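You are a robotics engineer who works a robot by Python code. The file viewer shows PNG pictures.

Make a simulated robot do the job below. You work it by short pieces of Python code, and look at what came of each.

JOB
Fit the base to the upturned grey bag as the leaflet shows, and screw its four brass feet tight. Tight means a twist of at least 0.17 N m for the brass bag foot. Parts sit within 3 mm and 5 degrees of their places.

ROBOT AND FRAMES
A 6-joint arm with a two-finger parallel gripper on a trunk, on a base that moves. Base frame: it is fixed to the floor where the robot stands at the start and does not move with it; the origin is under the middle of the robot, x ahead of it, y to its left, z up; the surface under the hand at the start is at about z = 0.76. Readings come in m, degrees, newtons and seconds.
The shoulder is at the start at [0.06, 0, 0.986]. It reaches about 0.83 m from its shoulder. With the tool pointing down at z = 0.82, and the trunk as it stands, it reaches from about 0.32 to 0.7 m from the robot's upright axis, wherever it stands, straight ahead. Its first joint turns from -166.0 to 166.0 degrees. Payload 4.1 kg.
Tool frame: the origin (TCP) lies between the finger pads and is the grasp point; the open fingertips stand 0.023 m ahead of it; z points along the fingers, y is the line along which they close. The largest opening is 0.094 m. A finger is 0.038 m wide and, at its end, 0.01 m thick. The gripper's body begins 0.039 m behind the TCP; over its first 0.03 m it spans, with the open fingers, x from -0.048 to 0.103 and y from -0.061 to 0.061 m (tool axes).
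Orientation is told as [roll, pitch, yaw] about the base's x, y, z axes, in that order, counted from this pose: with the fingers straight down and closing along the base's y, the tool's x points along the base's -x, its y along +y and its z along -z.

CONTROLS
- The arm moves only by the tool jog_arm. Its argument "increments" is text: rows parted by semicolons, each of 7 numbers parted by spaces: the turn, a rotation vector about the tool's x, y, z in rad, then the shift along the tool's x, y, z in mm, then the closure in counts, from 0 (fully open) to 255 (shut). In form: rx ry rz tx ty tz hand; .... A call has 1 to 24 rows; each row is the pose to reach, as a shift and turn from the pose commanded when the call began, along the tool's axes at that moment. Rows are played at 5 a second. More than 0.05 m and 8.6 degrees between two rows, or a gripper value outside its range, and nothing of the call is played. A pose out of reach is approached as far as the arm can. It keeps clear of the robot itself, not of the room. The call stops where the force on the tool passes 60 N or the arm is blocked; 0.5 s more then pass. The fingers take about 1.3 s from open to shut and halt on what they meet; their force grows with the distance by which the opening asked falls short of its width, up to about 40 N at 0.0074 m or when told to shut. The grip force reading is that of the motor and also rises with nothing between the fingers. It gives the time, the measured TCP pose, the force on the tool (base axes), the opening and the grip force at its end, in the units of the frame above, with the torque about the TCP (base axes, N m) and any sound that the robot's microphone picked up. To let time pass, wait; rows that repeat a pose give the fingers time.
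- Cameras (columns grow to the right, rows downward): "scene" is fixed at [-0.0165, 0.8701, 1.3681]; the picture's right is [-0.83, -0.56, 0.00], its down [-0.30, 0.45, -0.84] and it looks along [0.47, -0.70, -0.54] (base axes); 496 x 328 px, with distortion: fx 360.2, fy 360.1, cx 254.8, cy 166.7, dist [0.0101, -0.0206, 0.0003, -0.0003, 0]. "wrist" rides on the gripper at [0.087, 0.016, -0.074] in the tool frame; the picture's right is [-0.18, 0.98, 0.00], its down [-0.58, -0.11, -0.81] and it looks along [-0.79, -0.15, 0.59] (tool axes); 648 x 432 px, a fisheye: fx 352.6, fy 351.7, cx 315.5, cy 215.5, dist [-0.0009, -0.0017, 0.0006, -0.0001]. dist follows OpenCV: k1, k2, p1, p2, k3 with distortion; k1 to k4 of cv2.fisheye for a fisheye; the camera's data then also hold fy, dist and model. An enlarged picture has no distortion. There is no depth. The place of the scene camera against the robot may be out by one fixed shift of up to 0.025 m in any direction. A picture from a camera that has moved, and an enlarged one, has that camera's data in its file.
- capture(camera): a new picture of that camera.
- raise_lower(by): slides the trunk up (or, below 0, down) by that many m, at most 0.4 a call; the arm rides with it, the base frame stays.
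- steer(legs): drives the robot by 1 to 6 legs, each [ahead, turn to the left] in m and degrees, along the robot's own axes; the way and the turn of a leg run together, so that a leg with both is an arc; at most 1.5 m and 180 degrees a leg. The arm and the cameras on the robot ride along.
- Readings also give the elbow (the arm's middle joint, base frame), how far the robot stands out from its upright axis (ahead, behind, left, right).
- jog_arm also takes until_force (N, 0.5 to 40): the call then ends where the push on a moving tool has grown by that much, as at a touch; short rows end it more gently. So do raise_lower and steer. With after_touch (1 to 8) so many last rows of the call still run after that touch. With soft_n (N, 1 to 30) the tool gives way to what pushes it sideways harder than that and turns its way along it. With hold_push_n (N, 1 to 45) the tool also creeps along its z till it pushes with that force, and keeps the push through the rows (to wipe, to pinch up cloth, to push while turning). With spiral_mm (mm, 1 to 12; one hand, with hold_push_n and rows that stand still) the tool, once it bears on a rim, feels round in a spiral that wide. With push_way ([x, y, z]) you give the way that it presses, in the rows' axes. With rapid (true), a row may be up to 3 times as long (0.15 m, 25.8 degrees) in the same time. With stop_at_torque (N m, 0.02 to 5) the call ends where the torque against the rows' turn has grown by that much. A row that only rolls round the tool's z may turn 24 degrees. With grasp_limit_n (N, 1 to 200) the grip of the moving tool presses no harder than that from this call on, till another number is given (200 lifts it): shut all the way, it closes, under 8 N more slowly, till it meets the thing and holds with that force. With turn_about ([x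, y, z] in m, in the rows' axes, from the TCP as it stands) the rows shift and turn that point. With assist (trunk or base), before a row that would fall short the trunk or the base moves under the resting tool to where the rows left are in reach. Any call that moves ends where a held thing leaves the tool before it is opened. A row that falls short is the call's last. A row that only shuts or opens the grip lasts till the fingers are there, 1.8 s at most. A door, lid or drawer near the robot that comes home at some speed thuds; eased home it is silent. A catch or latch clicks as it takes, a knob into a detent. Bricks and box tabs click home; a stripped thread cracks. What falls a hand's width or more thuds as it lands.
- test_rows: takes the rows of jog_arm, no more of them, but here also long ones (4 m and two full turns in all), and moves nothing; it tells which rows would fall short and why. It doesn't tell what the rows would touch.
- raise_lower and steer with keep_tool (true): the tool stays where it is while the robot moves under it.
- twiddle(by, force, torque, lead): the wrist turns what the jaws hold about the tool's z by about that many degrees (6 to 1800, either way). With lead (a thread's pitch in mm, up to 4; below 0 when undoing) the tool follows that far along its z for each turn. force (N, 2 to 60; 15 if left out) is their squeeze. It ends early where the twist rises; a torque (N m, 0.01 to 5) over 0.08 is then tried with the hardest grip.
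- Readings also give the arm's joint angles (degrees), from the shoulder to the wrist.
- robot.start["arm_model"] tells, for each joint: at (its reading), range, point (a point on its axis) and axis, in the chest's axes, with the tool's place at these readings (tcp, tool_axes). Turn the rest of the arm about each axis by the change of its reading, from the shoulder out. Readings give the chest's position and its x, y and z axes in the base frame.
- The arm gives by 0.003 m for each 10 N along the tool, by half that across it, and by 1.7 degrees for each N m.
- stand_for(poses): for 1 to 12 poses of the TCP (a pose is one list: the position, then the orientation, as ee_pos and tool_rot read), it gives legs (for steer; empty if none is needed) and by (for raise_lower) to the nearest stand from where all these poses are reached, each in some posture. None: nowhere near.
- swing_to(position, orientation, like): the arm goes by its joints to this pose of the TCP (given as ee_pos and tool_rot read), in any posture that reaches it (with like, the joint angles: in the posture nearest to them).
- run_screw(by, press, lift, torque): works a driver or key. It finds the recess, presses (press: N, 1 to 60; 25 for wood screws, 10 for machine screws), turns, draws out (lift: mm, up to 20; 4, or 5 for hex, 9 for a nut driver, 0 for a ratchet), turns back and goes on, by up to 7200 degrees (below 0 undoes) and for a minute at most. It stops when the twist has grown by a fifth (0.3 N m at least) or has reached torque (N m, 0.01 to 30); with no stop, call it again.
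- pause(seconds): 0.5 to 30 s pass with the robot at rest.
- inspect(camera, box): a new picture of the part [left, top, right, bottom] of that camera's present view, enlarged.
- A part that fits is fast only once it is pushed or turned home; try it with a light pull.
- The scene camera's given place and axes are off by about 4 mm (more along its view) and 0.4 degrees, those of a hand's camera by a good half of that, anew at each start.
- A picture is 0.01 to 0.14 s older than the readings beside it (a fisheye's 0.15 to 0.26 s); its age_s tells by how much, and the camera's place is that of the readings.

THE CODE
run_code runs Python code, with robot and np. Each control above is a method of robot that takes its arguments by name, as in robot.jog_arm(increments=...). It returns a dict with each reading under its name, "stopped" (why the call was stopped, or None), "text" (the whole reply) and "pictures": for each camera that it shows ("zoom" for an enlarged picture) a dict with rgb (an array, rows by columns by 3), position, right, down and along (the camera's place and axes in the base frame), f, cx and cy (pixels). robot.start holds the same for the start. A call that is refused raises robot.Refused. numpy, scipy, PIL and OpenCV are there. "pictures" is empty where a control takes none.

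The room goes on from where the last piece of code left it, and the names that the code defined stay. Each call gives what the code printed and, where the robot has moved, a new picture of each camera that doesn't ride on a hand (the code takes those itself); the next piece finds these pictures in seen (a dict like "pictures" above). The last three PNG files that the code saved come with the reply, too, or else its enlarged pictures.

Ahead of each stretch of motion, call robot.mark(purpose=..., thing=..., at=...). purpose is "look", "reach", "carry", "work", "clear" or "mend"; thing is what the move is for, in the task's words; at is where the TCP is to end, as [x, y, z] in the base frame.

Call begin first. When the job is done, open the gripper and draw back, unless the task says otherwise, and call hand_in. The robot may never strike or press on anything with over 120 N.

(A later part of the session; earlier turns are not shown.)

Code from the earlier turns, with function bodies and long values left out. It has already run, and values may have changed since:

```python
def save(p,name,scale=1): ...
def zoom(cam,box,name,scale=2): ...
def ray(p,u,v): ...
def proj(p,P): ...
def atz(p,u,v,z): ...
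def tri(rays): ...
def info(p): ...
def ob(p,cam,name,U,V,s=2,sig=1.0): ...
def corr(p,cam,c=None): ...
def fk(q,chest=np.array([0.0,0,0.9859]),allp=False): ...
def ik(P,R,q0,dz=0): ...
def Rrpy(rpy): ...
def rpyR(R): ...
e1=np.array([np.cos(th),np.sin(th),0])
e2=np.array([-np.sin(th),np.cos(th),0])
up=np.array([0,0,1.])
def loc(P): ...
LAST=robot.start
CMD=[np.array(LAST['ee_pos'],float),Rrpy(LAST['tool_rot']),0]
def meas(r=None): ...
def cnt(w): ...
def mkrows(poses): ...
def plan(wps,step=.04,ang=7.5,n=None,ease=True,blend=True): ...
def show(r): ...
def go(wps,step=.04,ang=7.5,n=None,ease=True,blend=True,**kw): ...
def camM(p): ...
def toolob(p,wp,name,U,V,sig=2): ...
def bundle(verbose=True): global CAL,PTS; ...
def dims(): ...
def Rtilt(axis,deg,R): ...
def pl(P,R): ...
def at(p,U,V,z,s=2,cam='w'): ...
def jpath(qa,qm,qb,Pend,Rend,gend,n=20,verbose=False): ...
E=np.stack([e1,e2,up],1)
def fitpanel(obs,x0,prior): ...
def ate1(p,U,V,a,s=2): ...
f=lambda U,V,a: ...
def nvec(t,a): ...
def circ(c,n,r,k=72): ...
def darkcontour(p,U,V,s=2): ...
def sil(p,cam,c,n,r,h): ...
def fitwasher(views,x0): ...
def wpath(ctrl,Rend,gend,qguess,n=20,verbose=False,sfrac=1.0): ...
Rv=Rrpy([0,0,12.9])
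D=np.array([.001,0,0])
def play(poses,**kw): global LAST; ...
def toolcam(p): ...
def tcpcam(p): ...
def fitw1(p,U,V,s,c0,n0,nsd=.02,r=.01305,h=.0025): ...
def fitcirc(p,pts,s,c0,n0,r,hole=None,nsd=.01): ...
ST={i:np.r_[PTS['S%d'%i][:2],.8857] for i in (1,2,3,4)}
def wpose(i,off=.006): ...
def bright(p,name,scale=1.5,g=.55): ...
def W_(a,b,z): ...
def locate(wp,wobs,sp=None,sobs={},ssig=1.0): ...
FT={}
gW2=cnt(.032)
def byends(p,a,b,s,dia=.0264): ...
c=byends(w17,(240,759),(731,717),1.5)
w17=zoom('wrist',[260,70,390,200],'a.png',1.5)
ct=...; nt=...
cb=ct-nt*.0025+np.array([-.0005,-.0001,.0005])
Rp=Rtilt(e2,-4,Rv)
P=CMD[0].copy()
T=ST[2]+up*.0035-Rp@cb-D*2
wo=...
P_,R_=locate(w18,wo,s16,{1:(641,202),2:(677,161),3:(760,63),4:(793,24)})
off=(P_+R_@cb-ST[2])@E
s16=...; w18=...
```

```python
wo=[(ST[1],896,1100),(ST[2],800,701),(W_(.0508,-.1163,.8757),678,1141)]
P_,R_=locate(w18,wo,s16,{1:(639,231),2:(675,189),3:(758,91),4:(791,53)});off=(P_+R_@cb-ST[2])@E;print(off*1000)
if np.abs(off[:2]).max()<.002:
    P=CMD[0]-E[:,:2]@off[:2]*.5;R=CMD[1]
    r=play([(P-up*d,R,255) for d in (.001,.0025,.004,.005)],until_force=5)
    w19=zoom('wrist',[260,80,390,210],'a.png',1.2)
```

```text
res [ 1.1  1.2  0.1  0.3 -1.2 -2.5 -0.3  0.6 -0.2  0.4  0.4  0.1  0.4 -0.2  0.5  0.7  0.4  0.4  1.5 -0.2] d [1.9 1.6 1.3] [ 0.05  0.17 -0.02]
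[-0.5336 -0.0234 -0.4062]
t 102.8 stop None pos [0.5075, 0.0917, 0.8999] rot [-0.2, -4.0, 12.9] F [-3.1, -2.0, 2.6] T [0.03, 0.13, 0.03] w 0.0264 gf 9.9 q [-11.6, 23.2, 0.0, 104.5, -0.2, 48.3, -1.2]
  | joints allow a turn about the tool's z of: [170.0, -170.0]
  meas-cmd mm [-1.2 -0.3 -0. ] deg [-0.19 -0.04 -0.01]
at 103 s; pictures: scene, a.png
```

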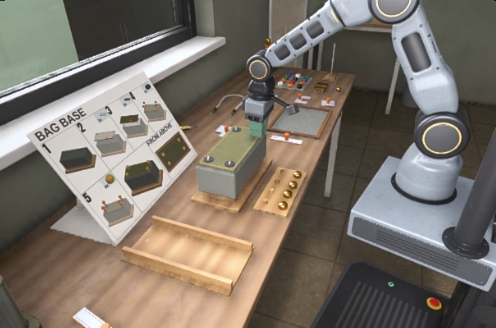

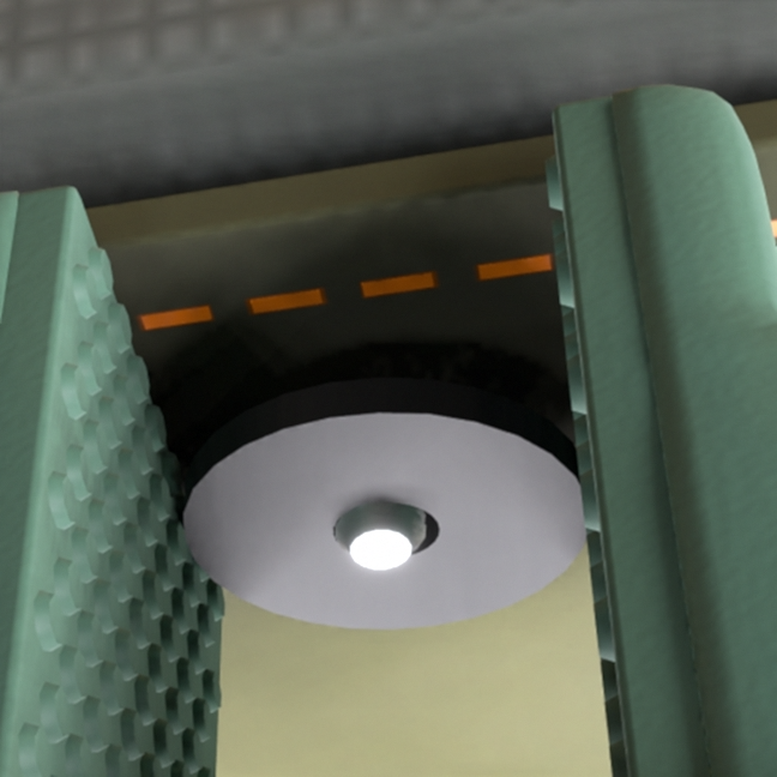

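```python
P=CMD[0]-e1*.0003+up*.0005;R=CMD[1]
robot.mark(purpose='clear',thing='washer',at=list(map(float,P+up*.02)))
r=play([(P,R,gW2),(P,R,gW2),(P+up*.006,R,gW2),(P+up*.02,R,gW2)])
def fpose(i): return np.r_[FT[i][:2],.768+.0025+.023]-D*1.5
Pa=fpose(1)
robot.mark(purpose='reach',thing='brass foot',at=list(map(float,Pa)))
r=go([(np.r_[(Pa+e1*.01)[:2],.918],Rv,gW2),(Pa+up*.05,Rv,gW2),(Pa+up*.016,Rv,gW2)],step=.028)
w16=zoom('wrist',[260,50,390,180],'a.png',1.5)
s16=zoom('scene',[190,115,320,200],'b.png')
```

```text
t 104.8 stop None pos [0.5078, 0.0919, 0.921] rot [-0.1, -4.0, 12.9] F [0.5, 0.8, 0.0] T [0.0, -0.01, -0.02] w 0.0322 gf 0.1 q [-11.6, 21.2, 0.0, 103.6, -0.2, 51.2, -1.2]
  | joints allow a turn about the tool's z of: [170.0, -170.0]
  meas-cmd mm [-0.6 -0.   0.6] deg [-0.1  -0.02 -0.01]
t 107.2 stop None pos [0.3795, 0.0782, 0.8087] rot [0.2, -0.2, 13.0] F [0.2, -0.3, 0.3] T [-0.02, -0.01, -0.01] w 0.0322 gf 0.1 q [-13.7, 19.1, 0.0, 132.4, 0.3, 28.2, 0.5]
  | joints allow a turn about the tool's z of: [170.0, -170.0]
  meas-cmd mm [-1.6 -0.6 -0.8] deg [ 0.24 -0.15  0.1 ]
at 107 s; pictures: scene, a.png, b.png
```

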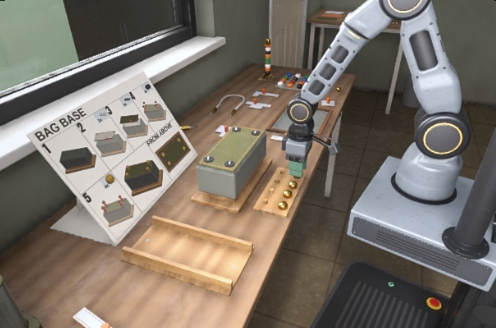

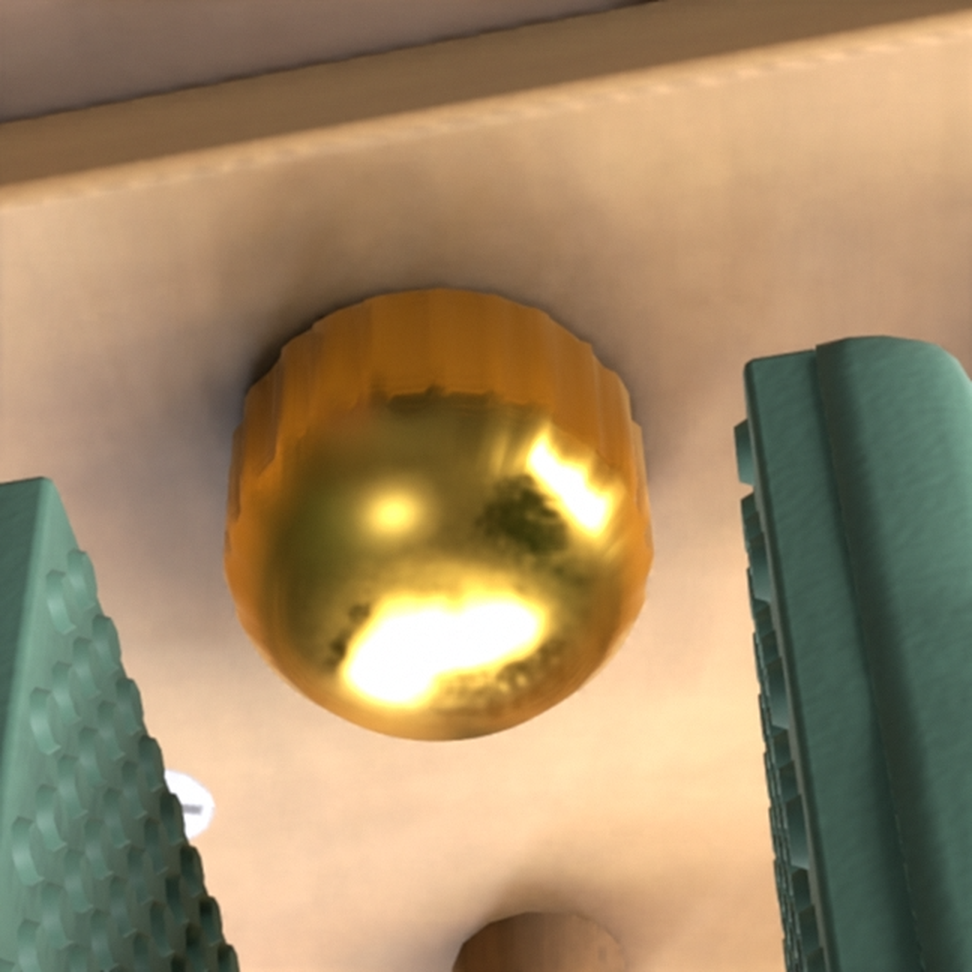

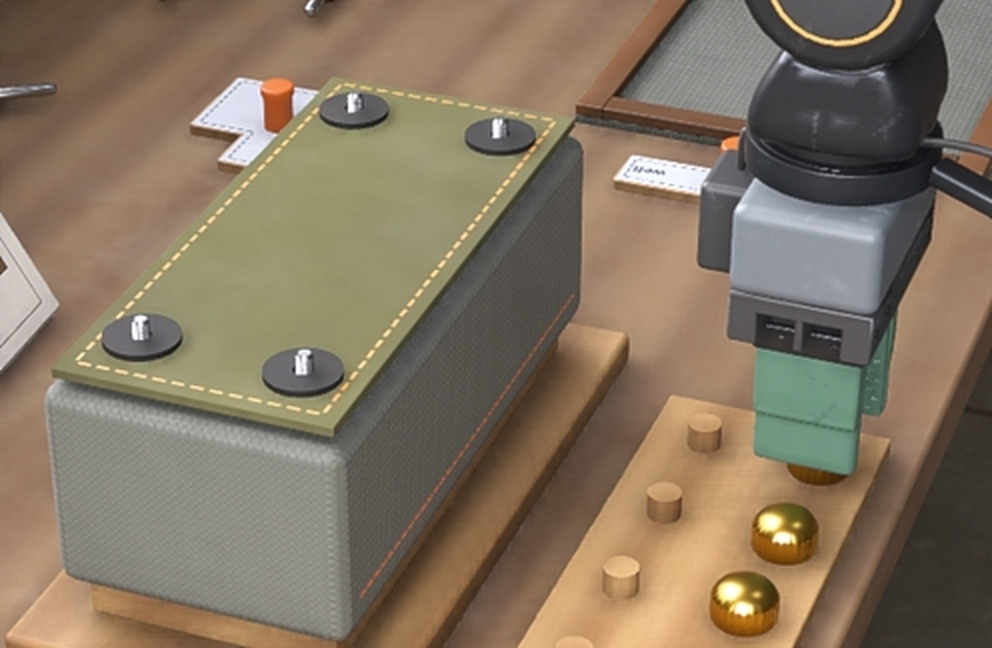

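```python
def footfit(p,pts,s=1.5,zplane=None,r=.012):
    Pt,Rt=tcpcam(p);n=Rt.T@up
    c,_=fitcirc(p,pts,s,[0,0,.035],n,r,None,.001)
    o=corr(toolcam(p),'w')['position'];out=[c]
    if zplane is not None:
        zo=(Pt+Rt@o)[2];zc=(Pt+Rt@c)[2];out.append(o+(c-o)*(zo-zplane)/(zo-zc))
    return out
a,b=footfit(w16,[(440,288),(365,299),(312,324),(275,360),(245,395),(233,435),(500,296),(548,314),(592,347),(625,385),(640,430)],zplane=.768);print(a,b)
Pt,Rt=tcpcam(w16);print(Rt.T@(FT[1]-Pt))
```

```text
rms 0.7371064256406357
[ 0.0016 -0.0006  0.0417] [ 0.002  -0.0006  0.0411]
[-0.0013  0.      0.0347]
at 107 s; pictures: none, as the robot has not moved
```

```python
T=CMD[0]+CMD[1]@np.array([.002,-.0006,.015])
r=go([(T,None,None)],n=4)
r=play([(T,CMD[1],255)],grasp_limit_n=20)
w17=zoom('wrist',[260,70,390,200],'a.png',1.5);bright(w17,'a.png',1.5,.8)
s17=zoom('scene',[268,145,328,185],'b.png')
```

```text
t 108.3 stop None pos [0.3802, 0.0762, 0.7931] rot [0.2, -0.2, 13.0] F [0.2, 0.0, -1.3] T [0.02, -0.02, 0.03] w 0.0322 gf 0.1 q [-13.5, 21.6, 0.0, 132.6, 0.4, 25.5, 0.2]
  | joints allow a turn about the tool's z of: [170.0, -170.0]
  meas-cmd mm [ 0.9 -1.6 -1.4] deg [ 0.24 -0.15  0.1 ]
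t 109.3 stop None pos [0.38, 0.0762, 0.793] rot [0.1, -0.2, 13.0] F [-0.4, -0.6, -0.5] T [-0.01, 0.0, 0.0] w 0.0233 gf 17.8 q [-13.5, 21.6, 0.0, 132.7, 0.3, 25.5, 0.3]
  | mean force: [0.01, -0.26, 0.1] | joints allow a turn about the tool's z of: [170.0, -170.0]
  meas-cmd mm [ 0.7 -1.6 -1.5] deg [ 0.14 -0.17  0.1 ]
at 109 s; pictures: scene, a.png, b.png
```

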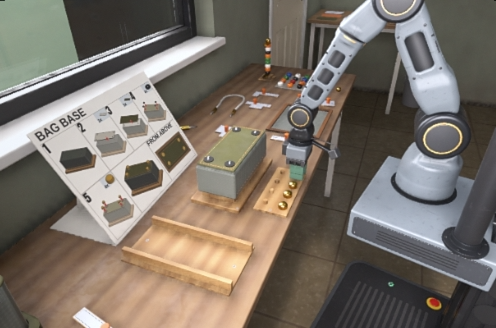

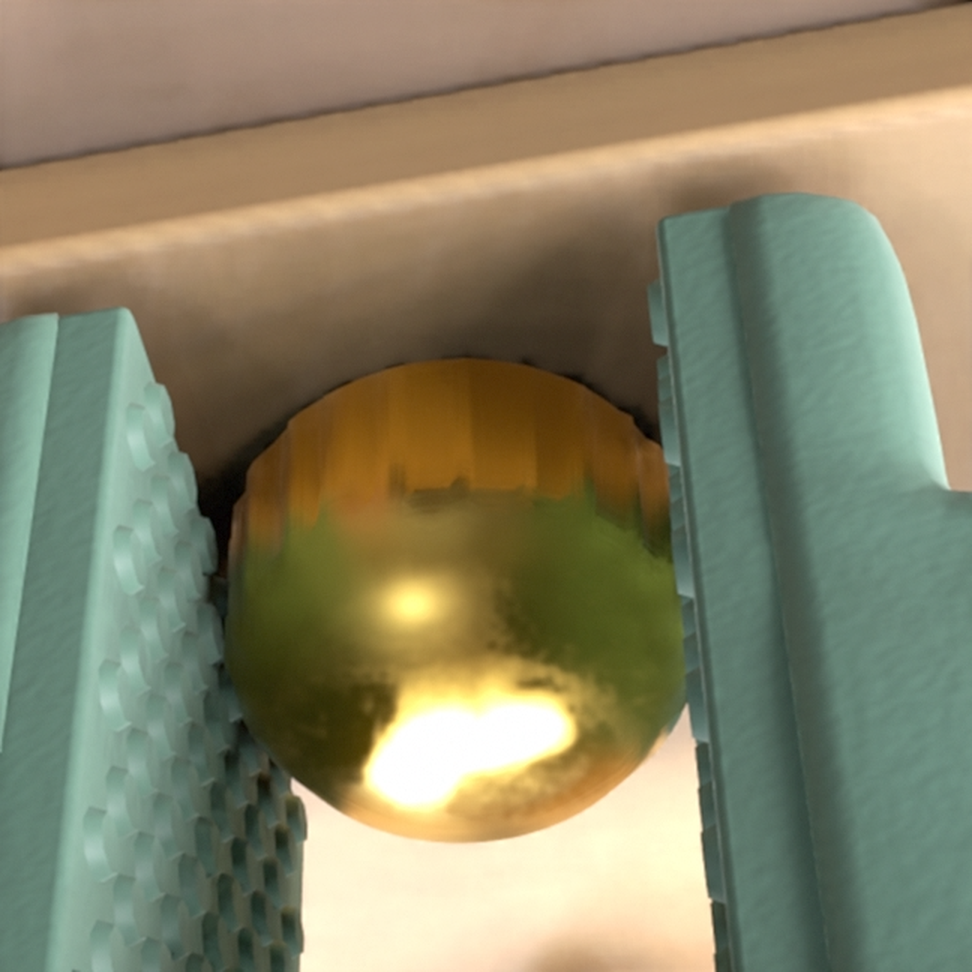

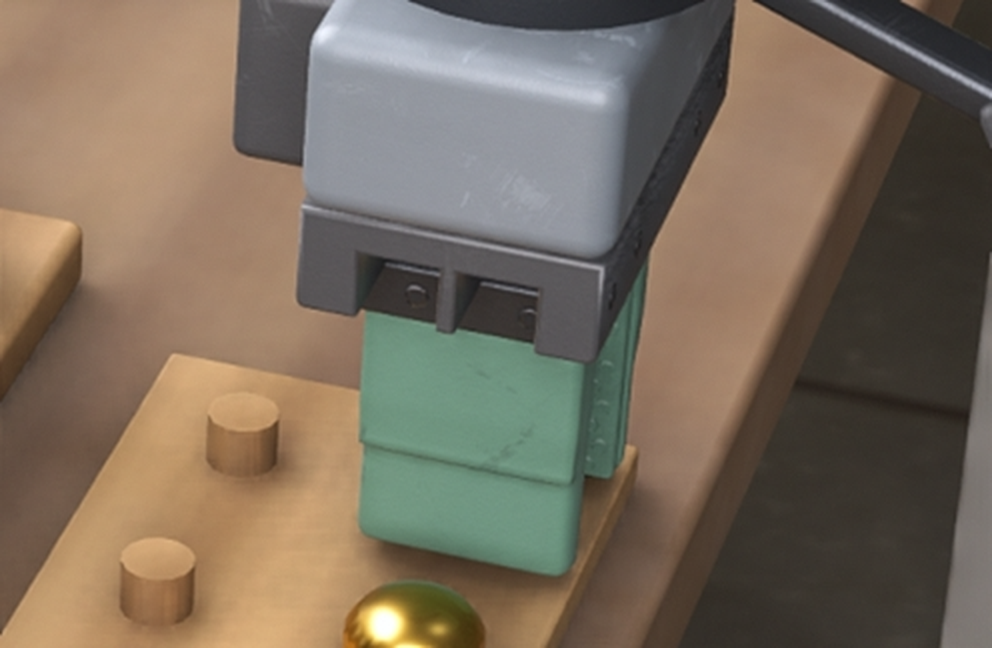

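```python
a,b=footfit(w17,[(460,357),(400,364),(345,385),(288,424),(249,468),(232,515),(530,367),(583,387),(634,417),(660,446)],zplane=.768);print(a,b)
cb=(a+b)/2
P=CMD[0].copy();T=ST[1]+up*.005-Rv@cb-D*1.5-e2*.002
robot.mark(purpose='carry',thing='brass foot',at=list(map(float,T-up*.006)))
r=go([(P+up*.035,None,255),(np.r_[(P+e1*.055)[:2],.922],Rv,255),(T+up*.016-e1*.015,Rv,255),(T,Rv,255)],step=.028)
w18=zoom('wrist',[200,0,460,200],'a.png',2);bright(w18,'a.png',2,.8)
s16=zoom('scene',[215,100,275,140],'b.png')
```

```text
rms 0.8071339372117544
[-0.0002  0.0001  0.0246] [-0.0013 -0.0001  0.0259]
t 112.1 stop None pos [0.5735, 0.1033, 0.9143] rot [0.1, -0.2, 13.0] F [-0.4, 0.7, 0.0] T [-0.01, -0.01, 0.0] w 0.0233 gf 18.5 q [-11.4, 34.8, 0.0, 83.0, 0.2, 61.9, -1.6]
  | joints allow a turn about the tool's z of: [170.0, -170.0]
  meas-cmd mm [-1.1 -1.7 -1.6] deg [ 0.14 -0.17  0.1 ]
at 112 s; pictures: scene, a.png, b.png
```

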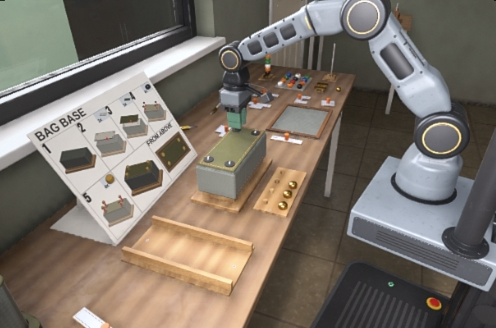

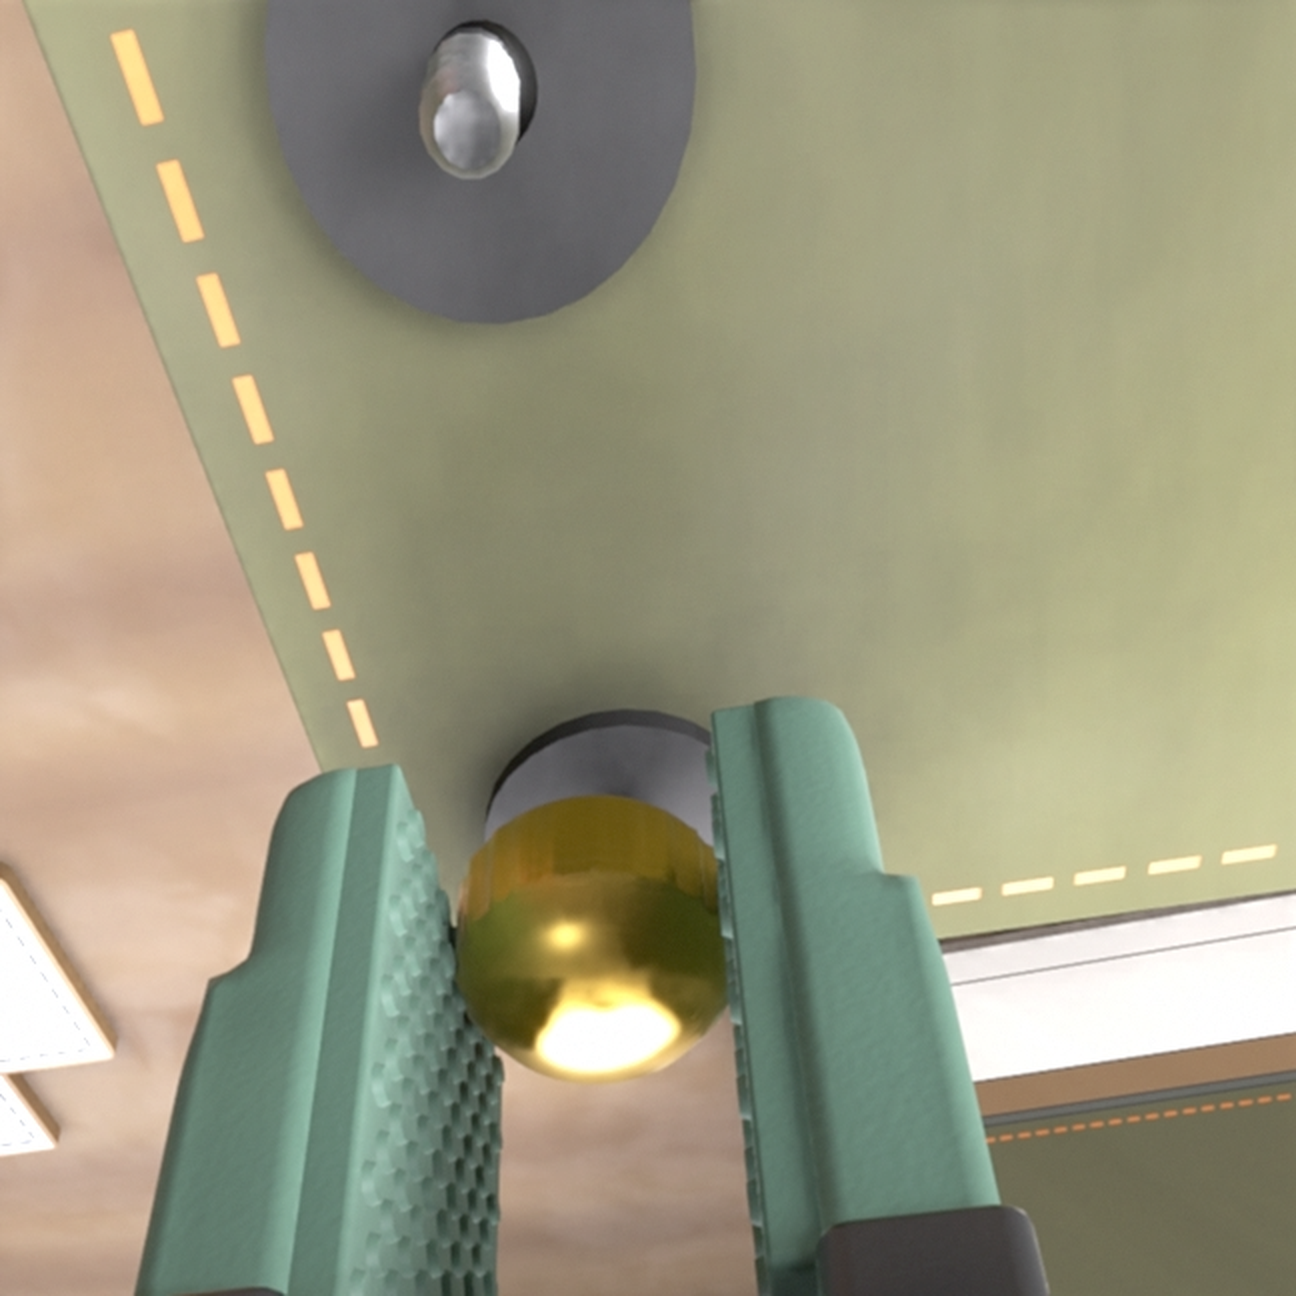

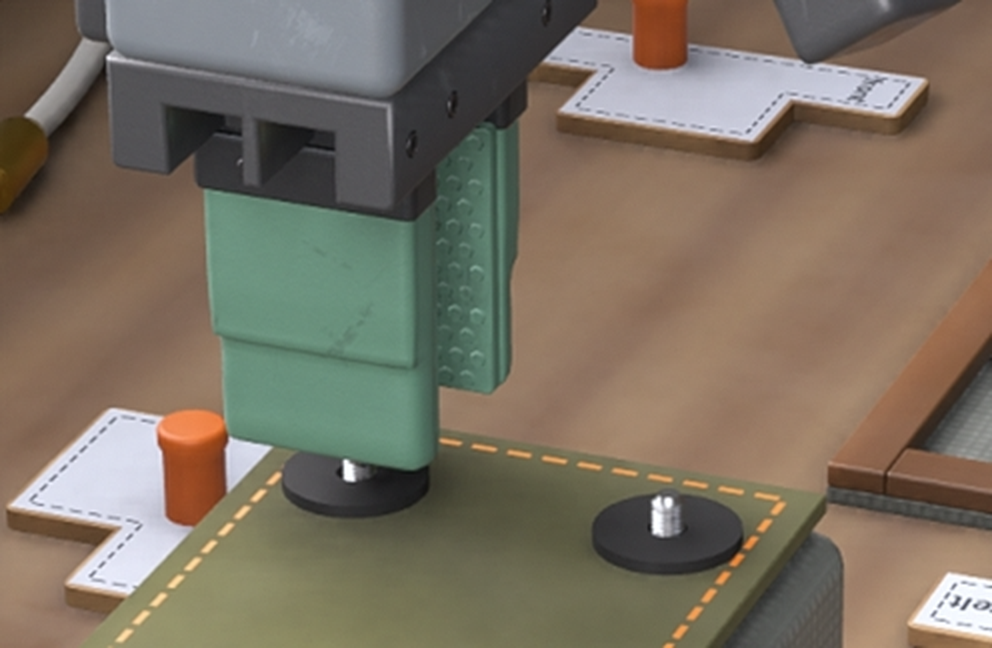

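```python
wo=[(ST[2],467,131),(W_(.0508,-.05,.8757),1120,915,e2)]
P_,R_=locate(w18,wo,s16,{1:(411,143),2:(451,102),3:(546,11)});off=(P_+R_@cb-ST[1])@E;print(off*1000)
if np.abs(off[:2]).max()<.005:
    P=CMD[0]-E[:,:2]@off[:2]*.9-e1*.0004;R=CMD[1];g=off[2]
    r=play([(P-up*d,R,255) for d in (g*.2,g*.5,g*.8,g+.0008,g+.002,g+.0032,g+.0045)],until_force=4)
    w18=zoom('wrist',[200,0,460,200],'a.png',2);bright(w18,'a.png',2,.8)
    s16=zoom('scene',[215,100,275,140],'b.png')
```

```text
res [-1.9 -3.   0.   3.6  0.9  4.1  1.4  4.3  0.6 -0.2  0.1  0.7 -2.4  4.4 -0.1] d [-0.7  0.4  2.2] [-0.27  0.5  -0.01]
[-2.9074 -1.8333  4.9716]
t 113.7 stop stopped in row 6: the force on the tool changed by as much as was asked; the commanded pose now lies on the row's line, as far along as the tool got pos [0.5758, 0.107, 0.912] rot [0.1, -0.2, 13.0] F [0.3, 0.2, 0.3] T [-0.01, -0.03, 0.02] w 0.0233 gf 17.4 q [-11.7, 35.5, 0.0, 82.5, 0.2, 61.7, -1.3]
  | joints allow a turn about the tool's z of: [170.0, -170.0]
  meas-cmd mm [0. 0. 0.] deg [0. 0. 0.]
at 114 s; pictures: scene, a.png, b.png
```

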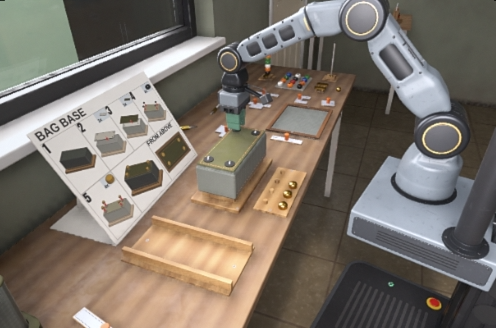

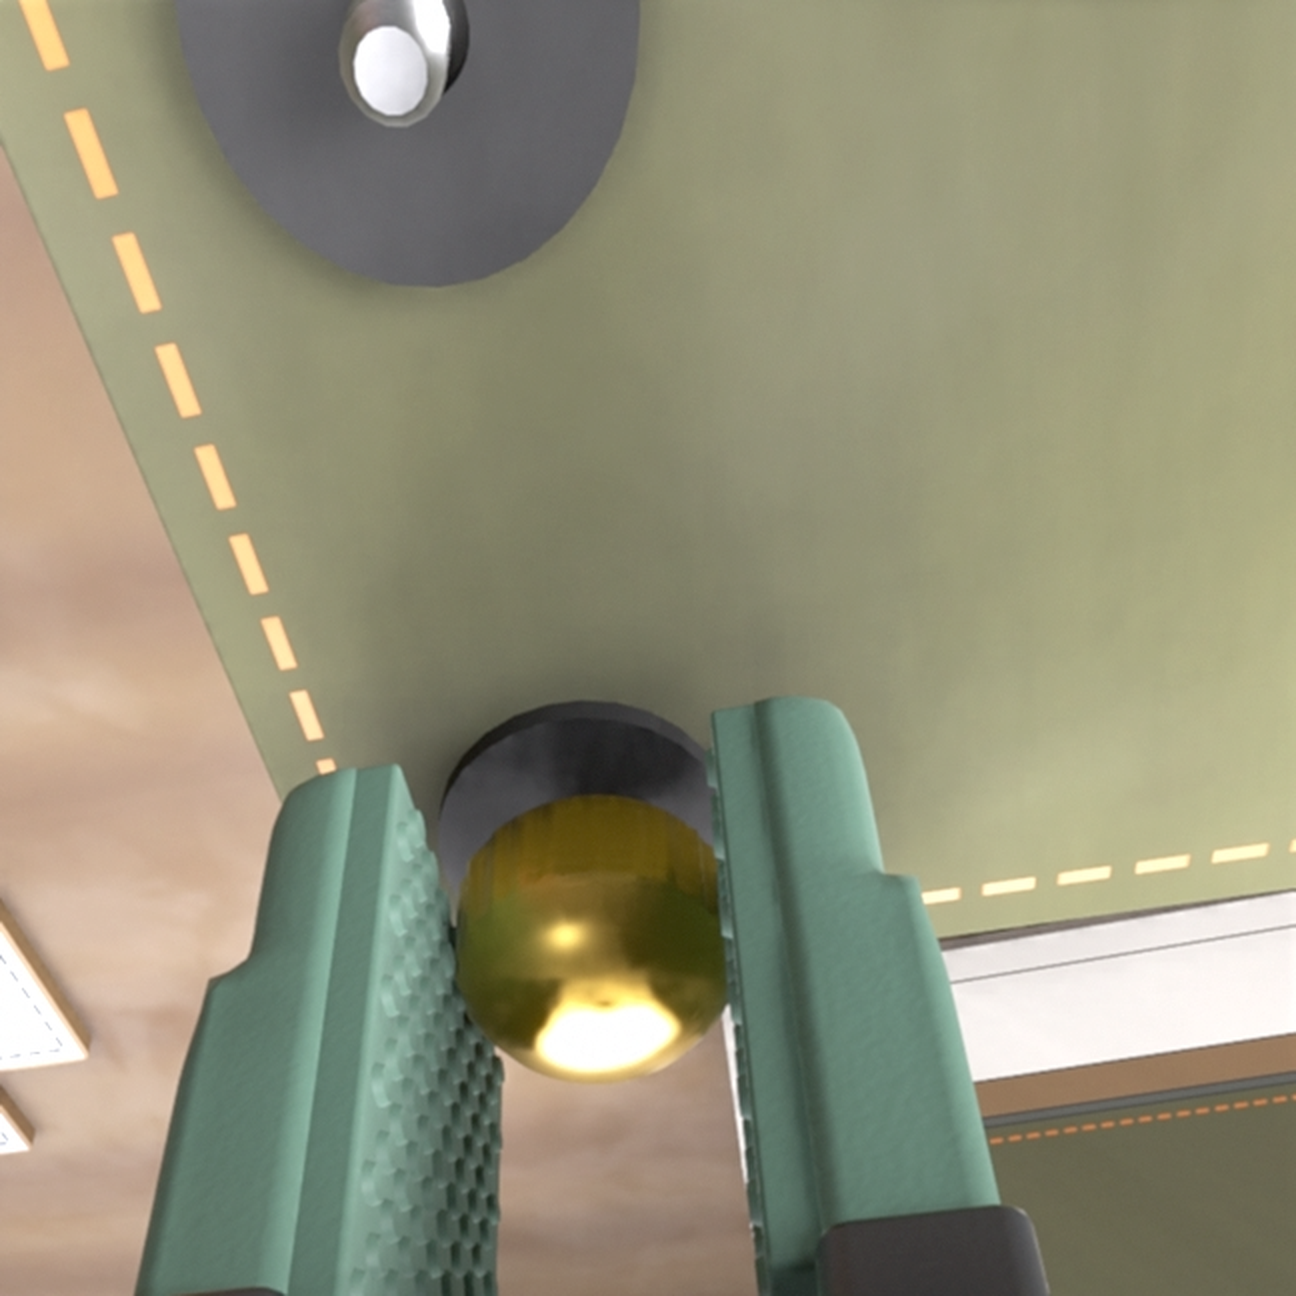

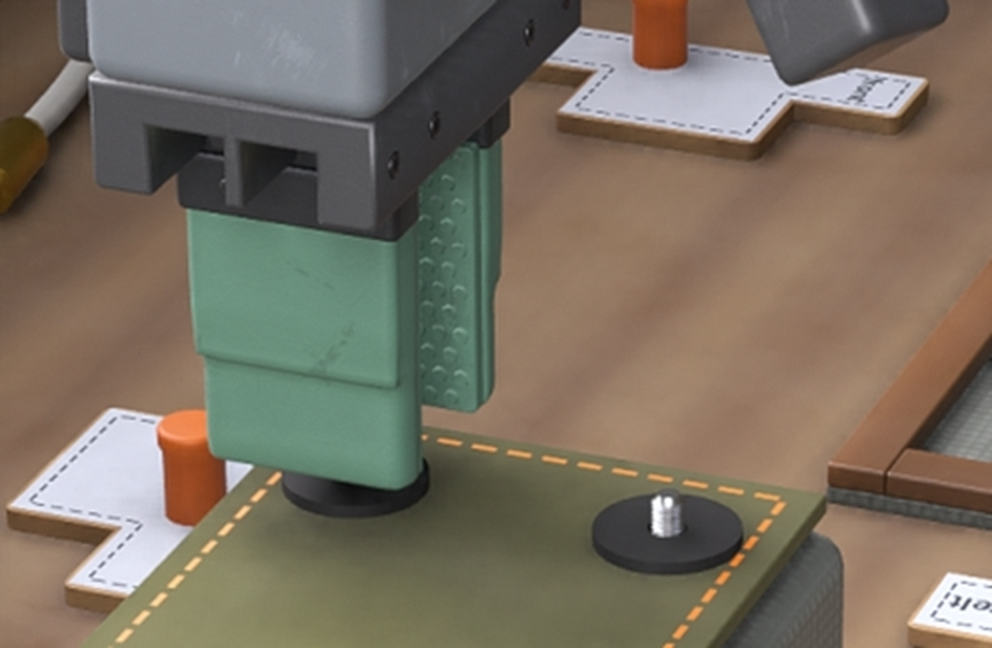

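```python
wo=[(ST[2],390,71),(W_(.0508,-.05,.8757),1120,915,e2)]
P_,R_=locate(w18,wo,s16,{1:(393,165),2:(434,124),3:(528,32)});off=(P_+R_@cb-ST[1])@E;print(off*1000)
```

```text
res [ 0.8  1.   3.8 -0.3  1.  -0.3  1.6  0.6  1.4  0.2  0.7 -0.2 -0.8  1.8  1.2] d [ 1.2  2.  -0.7] [-0.1   0.2   0.14]
[1.2173 1.235  1.5118]
at 114 s; pictures: none, as the robot has not moved
```

```python
cb=np.array([-.0012,0,.0258])
P=CMD[0]-e1*.0017-e2*.0012;R=CMD[1]
r=play([(P-up*d,R,255) for d in (-.0003,0,.001,.002,.003,.004,.005)],until_force=5)
w18=zoom('wrist',[200,0,460,200],'a.png',1);
s16=zoom('scene',[215,100,275,140],'b.png')
```

```text
t 115.8 stop stopped in row 7: the force on the tool changed by as much as was asked; the commanded pose now lies on the row's line, as far along as the tool got pos [0.5727, 0.1056, 0.9102] rot [0.2, -0.2, 13.0] F [-1.9, 1.5, 0.8] T [0.04, 0.03, -0.02] w 0.0233 gf 17.8 q [-11.5, 35.3, 0.0, 83.1, 0.3, 61.2, -1.5]
  | joints allow a turn about the tool's z of: [170.0, -170.0]
  meas-cmd mm [0. 0. 0.] deg [0. 0. 0.]
at 116 s; pictures: scene, a.png, b.png
```

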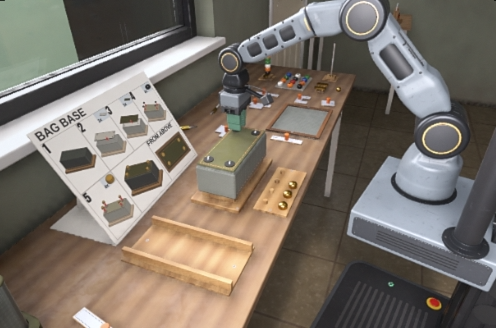

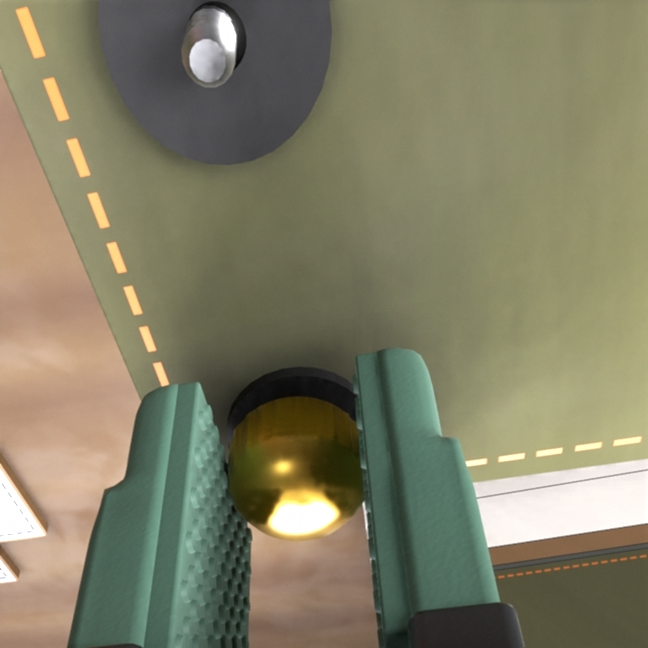

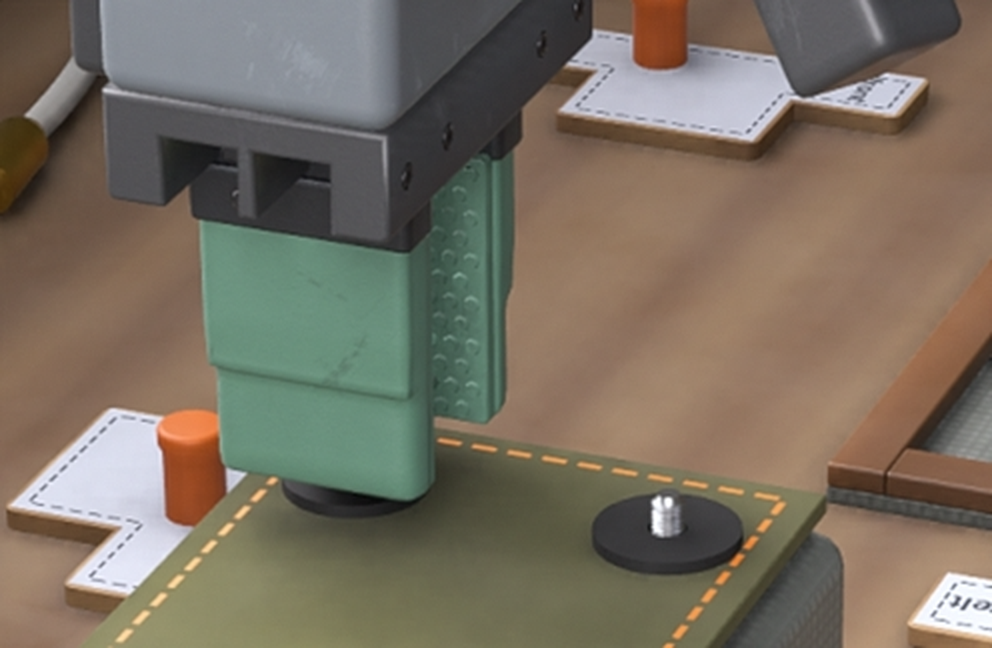

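```python
wo=[(ST[2],414,121)]
P_,R_=locate(w18,wo,s16,{1:(406,176),2:(447,135),3:(541,43)});off=(P_+R_@cb-ST[1])@E;print(off*1000)
robot.mark(purpose='work',thing='brass foot',at=list(map(float,CMD[0]-up*.006)))
P=CMD[0].copy();R=CMD[1]
r=play([(P,Rtilt(up,-a,R),255) for a in (10,30,53,76,99,122,145,160)],hold_push_n=4)
print(r['text'])
w19=zoom('wrist',[260,60,390,190],'a.png',1.2)
s16=zoom('scene',[215,100,275,140],'b.png')
```

```text
res [-0.2 -0.4  0.2 -0.2  0.3  0.4  1.2  0.3  0.4  0.5  0.6 -0.4  0.6  0.1] d [1.5 1.1 1.7] [-0.04  0.07  0.01]
[-0.1695  0.1658 -0.6049]
t 118.0 stop None pos [0.5762, 0.1071, 0.909] rot [0.1, 0.1, -147.0] F [3.9, 4.7, 2.2] T [0.05, -0.07, 0.0] w 0.0233 gf 17.8 q [-11.7, 35.8, 0.0, 82.4, -0.1, 61.6, 158.7]
  | joints allow a turn about the tool's z of: [10.0, -330.0]
  meas-cmd mm [0. 0. 0.] deg [0. 0. 0.]
clock: 118.0
ee_pos: [0.5762, 0.1071, 0.909]
tool_rot: [0.1, 0.1, -147.0]
ft_force: [3.9, 4.7, 2.2]
wrist_torque: [0.05, -0.07, 0.0]
gripper_width: 0.0233
grasp_force: 17.8
joint angles: [-11.7, 35.8, 0.0, 82.4, -0.1, 61.6, 158.7]
elbow: [0.2679, 0.0421, 1.2107]
joints allow a turn about the tool's z of: [10.0, -330.0]
trunk travel left (down, up): [-0.412, 0.178]
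robot x, y, heading: [-0.0018, 0.0, 0.0]
stands out: [0.686, 0.255, 0.3, 0.268]
chest position: [0.0006, -0.0007, 0.9827]
chest axes: [[1.0, -0.0002, -0.0001], [0.0002, 1.0, -0.0005], [0.0001, 0.0005, 1.0]]
at 118 s; pictures: scene, a.png, b.png
```

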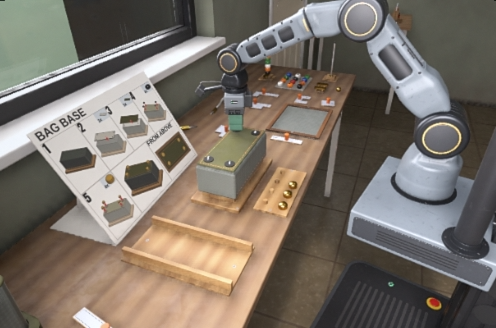

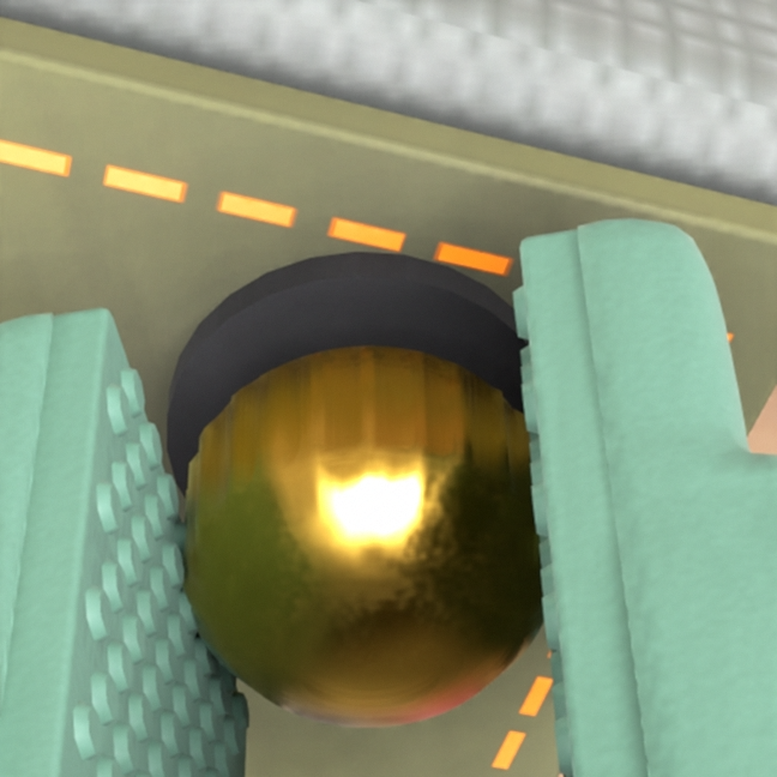

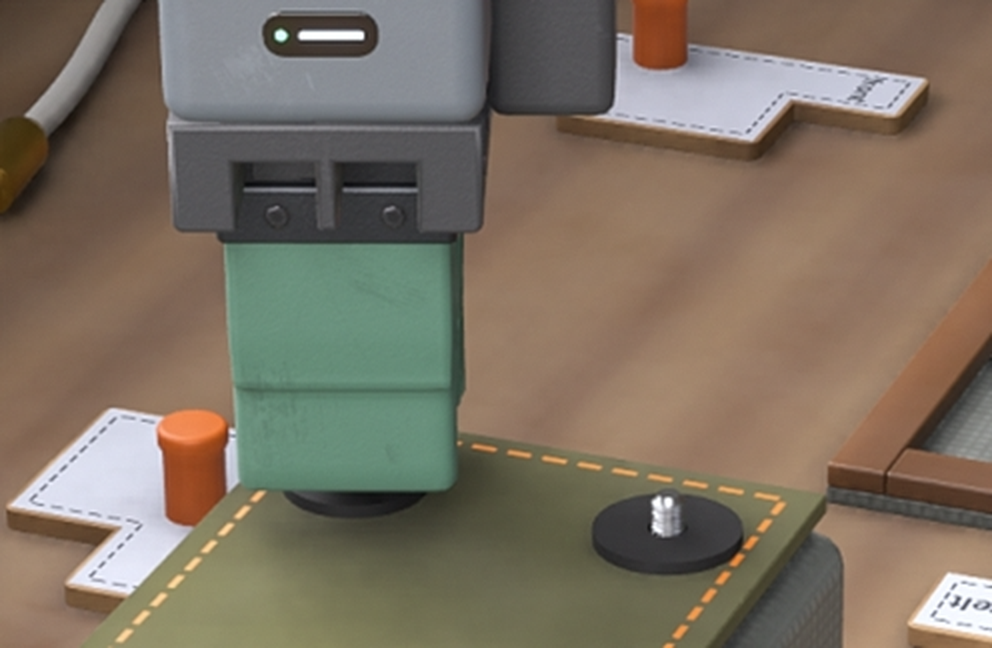

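```python
r=play([(CMD[0]+np.array([.0008,.0007,0]),CMD[1],255)],grasp_limit_n=200)
def tw(**kw):
    global LAST
    r=robot.twiddle(**kw);LAST=r;CMD[0],CMD[1]=meas(r);CMD[2]=cnt(r['gripper_width']);show(r);return r
r=tw(by=900,force=15,torque=.26,lead=1.0)
w19=zoom('wrist',[260,60,390,190],'a.png',1.2)
s16=zoom('scene',[215,100,275,140],'b.png')
```

```text
t 118.5 stop None pos [0.5763, 0.1071, 0.909] rot [0.1, -0.2, -147.1] F [3.9, 4.4, 3.0] T [0.07, -0.08, -0.01] w 0.0228 gf 38.5 q [-11.7, 35.9, 0.0, 82.3, -0.1, 61.8, 158.8]
  | joints allow a turn about the tool's z of: [10.0, -330.0]
  meas-cmd mm [-0.7 -0.7  0. ] deg [-0.16  0.25 -0.1 ]
t 165.8 stop None pos [0.5741, 0.1063, 0.9055] rot [-0.7, 0.6, 32.8] F [-0.4, -0.2, 0.6] T [0.01, -0.02, 0.0] w 0.0372 gf 0.0 q [-11.9, 36.2, 0.0, 82.5, -0.8, 61.6, -20.6]
  | mean force: [-0.05, -0.28, -0.07] | fingers rolled: 900.0 | strokes: 7
at 166 s; pictures: scene, a.png, b.png
```

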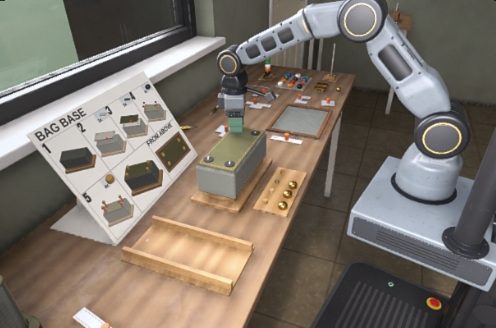

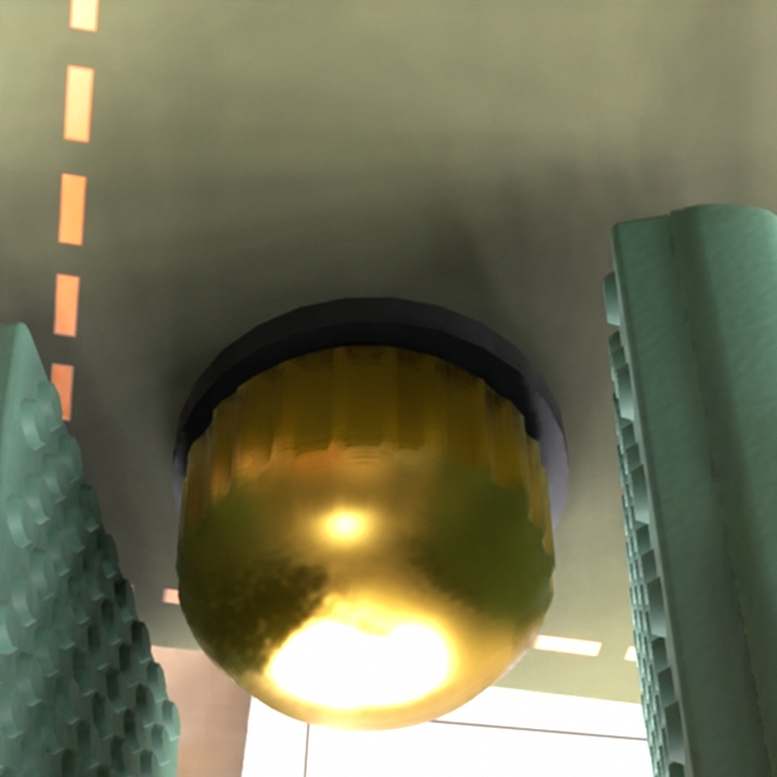

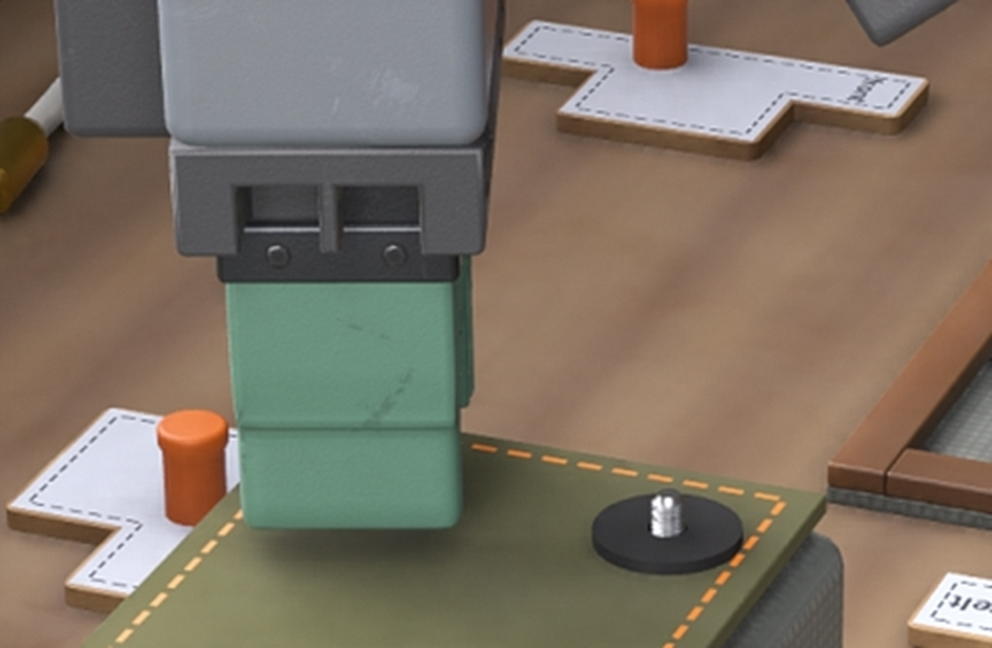

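```python
r=tw(by=1440,force=15,torque=.26,lead=1.0)
print(r['text'])
w19=zoom('wrist',[260,60,390,190],'a.png',1.2)
s16=zoom('scene',[215,100,275,140],'b.png')
```

```text
t 199.2 stop the twist at the wrist rose to the torque asked for pos [0.5745, 0.1055, 0.9024] rot [0.4, 0.6, 99.9] F [-0.1, -0.5, 0.6] T [-0.01, -0.03, 0.04] w 0.0362 gf 0.1 q [-11.9, 36.4, 0.0, 82.5, -0.6, 61.4, -87.8]
  | mean force: [-0.02, 0.17, -0.16] | fingers rolled: 409.0 | strokes: 6
clock: 199.2
ee_pos: [0.5745, 0.1055, 0.9024]
tool_rot: [0.4, 0.6, 99.9]
ft_force: [-0.1, -0.5, 0.6]
mean force: [-0.02, 0.17, -0.16]
wrist_torque: [-0.01, -0.03, 0.04]
gripper_width: 0.0362
grasp_force: 0.1
joint angles: [-11.9, 36.4, 0.0, 82.5, -0.6, 61.4, -87.8]
elbow: [0.2694, 0.0446, 1.2102]
trunk travel left (down, up): [-0.412, 0.178]
robot x, y, heading: [-0.0018, 0.0, 0.0]
stands out: [0.627, 0.255, 0.299, 0.268]
chest position: [0.0004, -0.001, 0.9827]
chest axes: [[1.0, 0.0, 0.0], [0.0, 1.0, -0.0001], [0.0, 0.0001, 1.0]]
fingers rolled: 409.0
strokes: 6
stopped: the twist at the wrist rose to the torque asked for
at 199 s; pictures: scene, a.png, b.png
```

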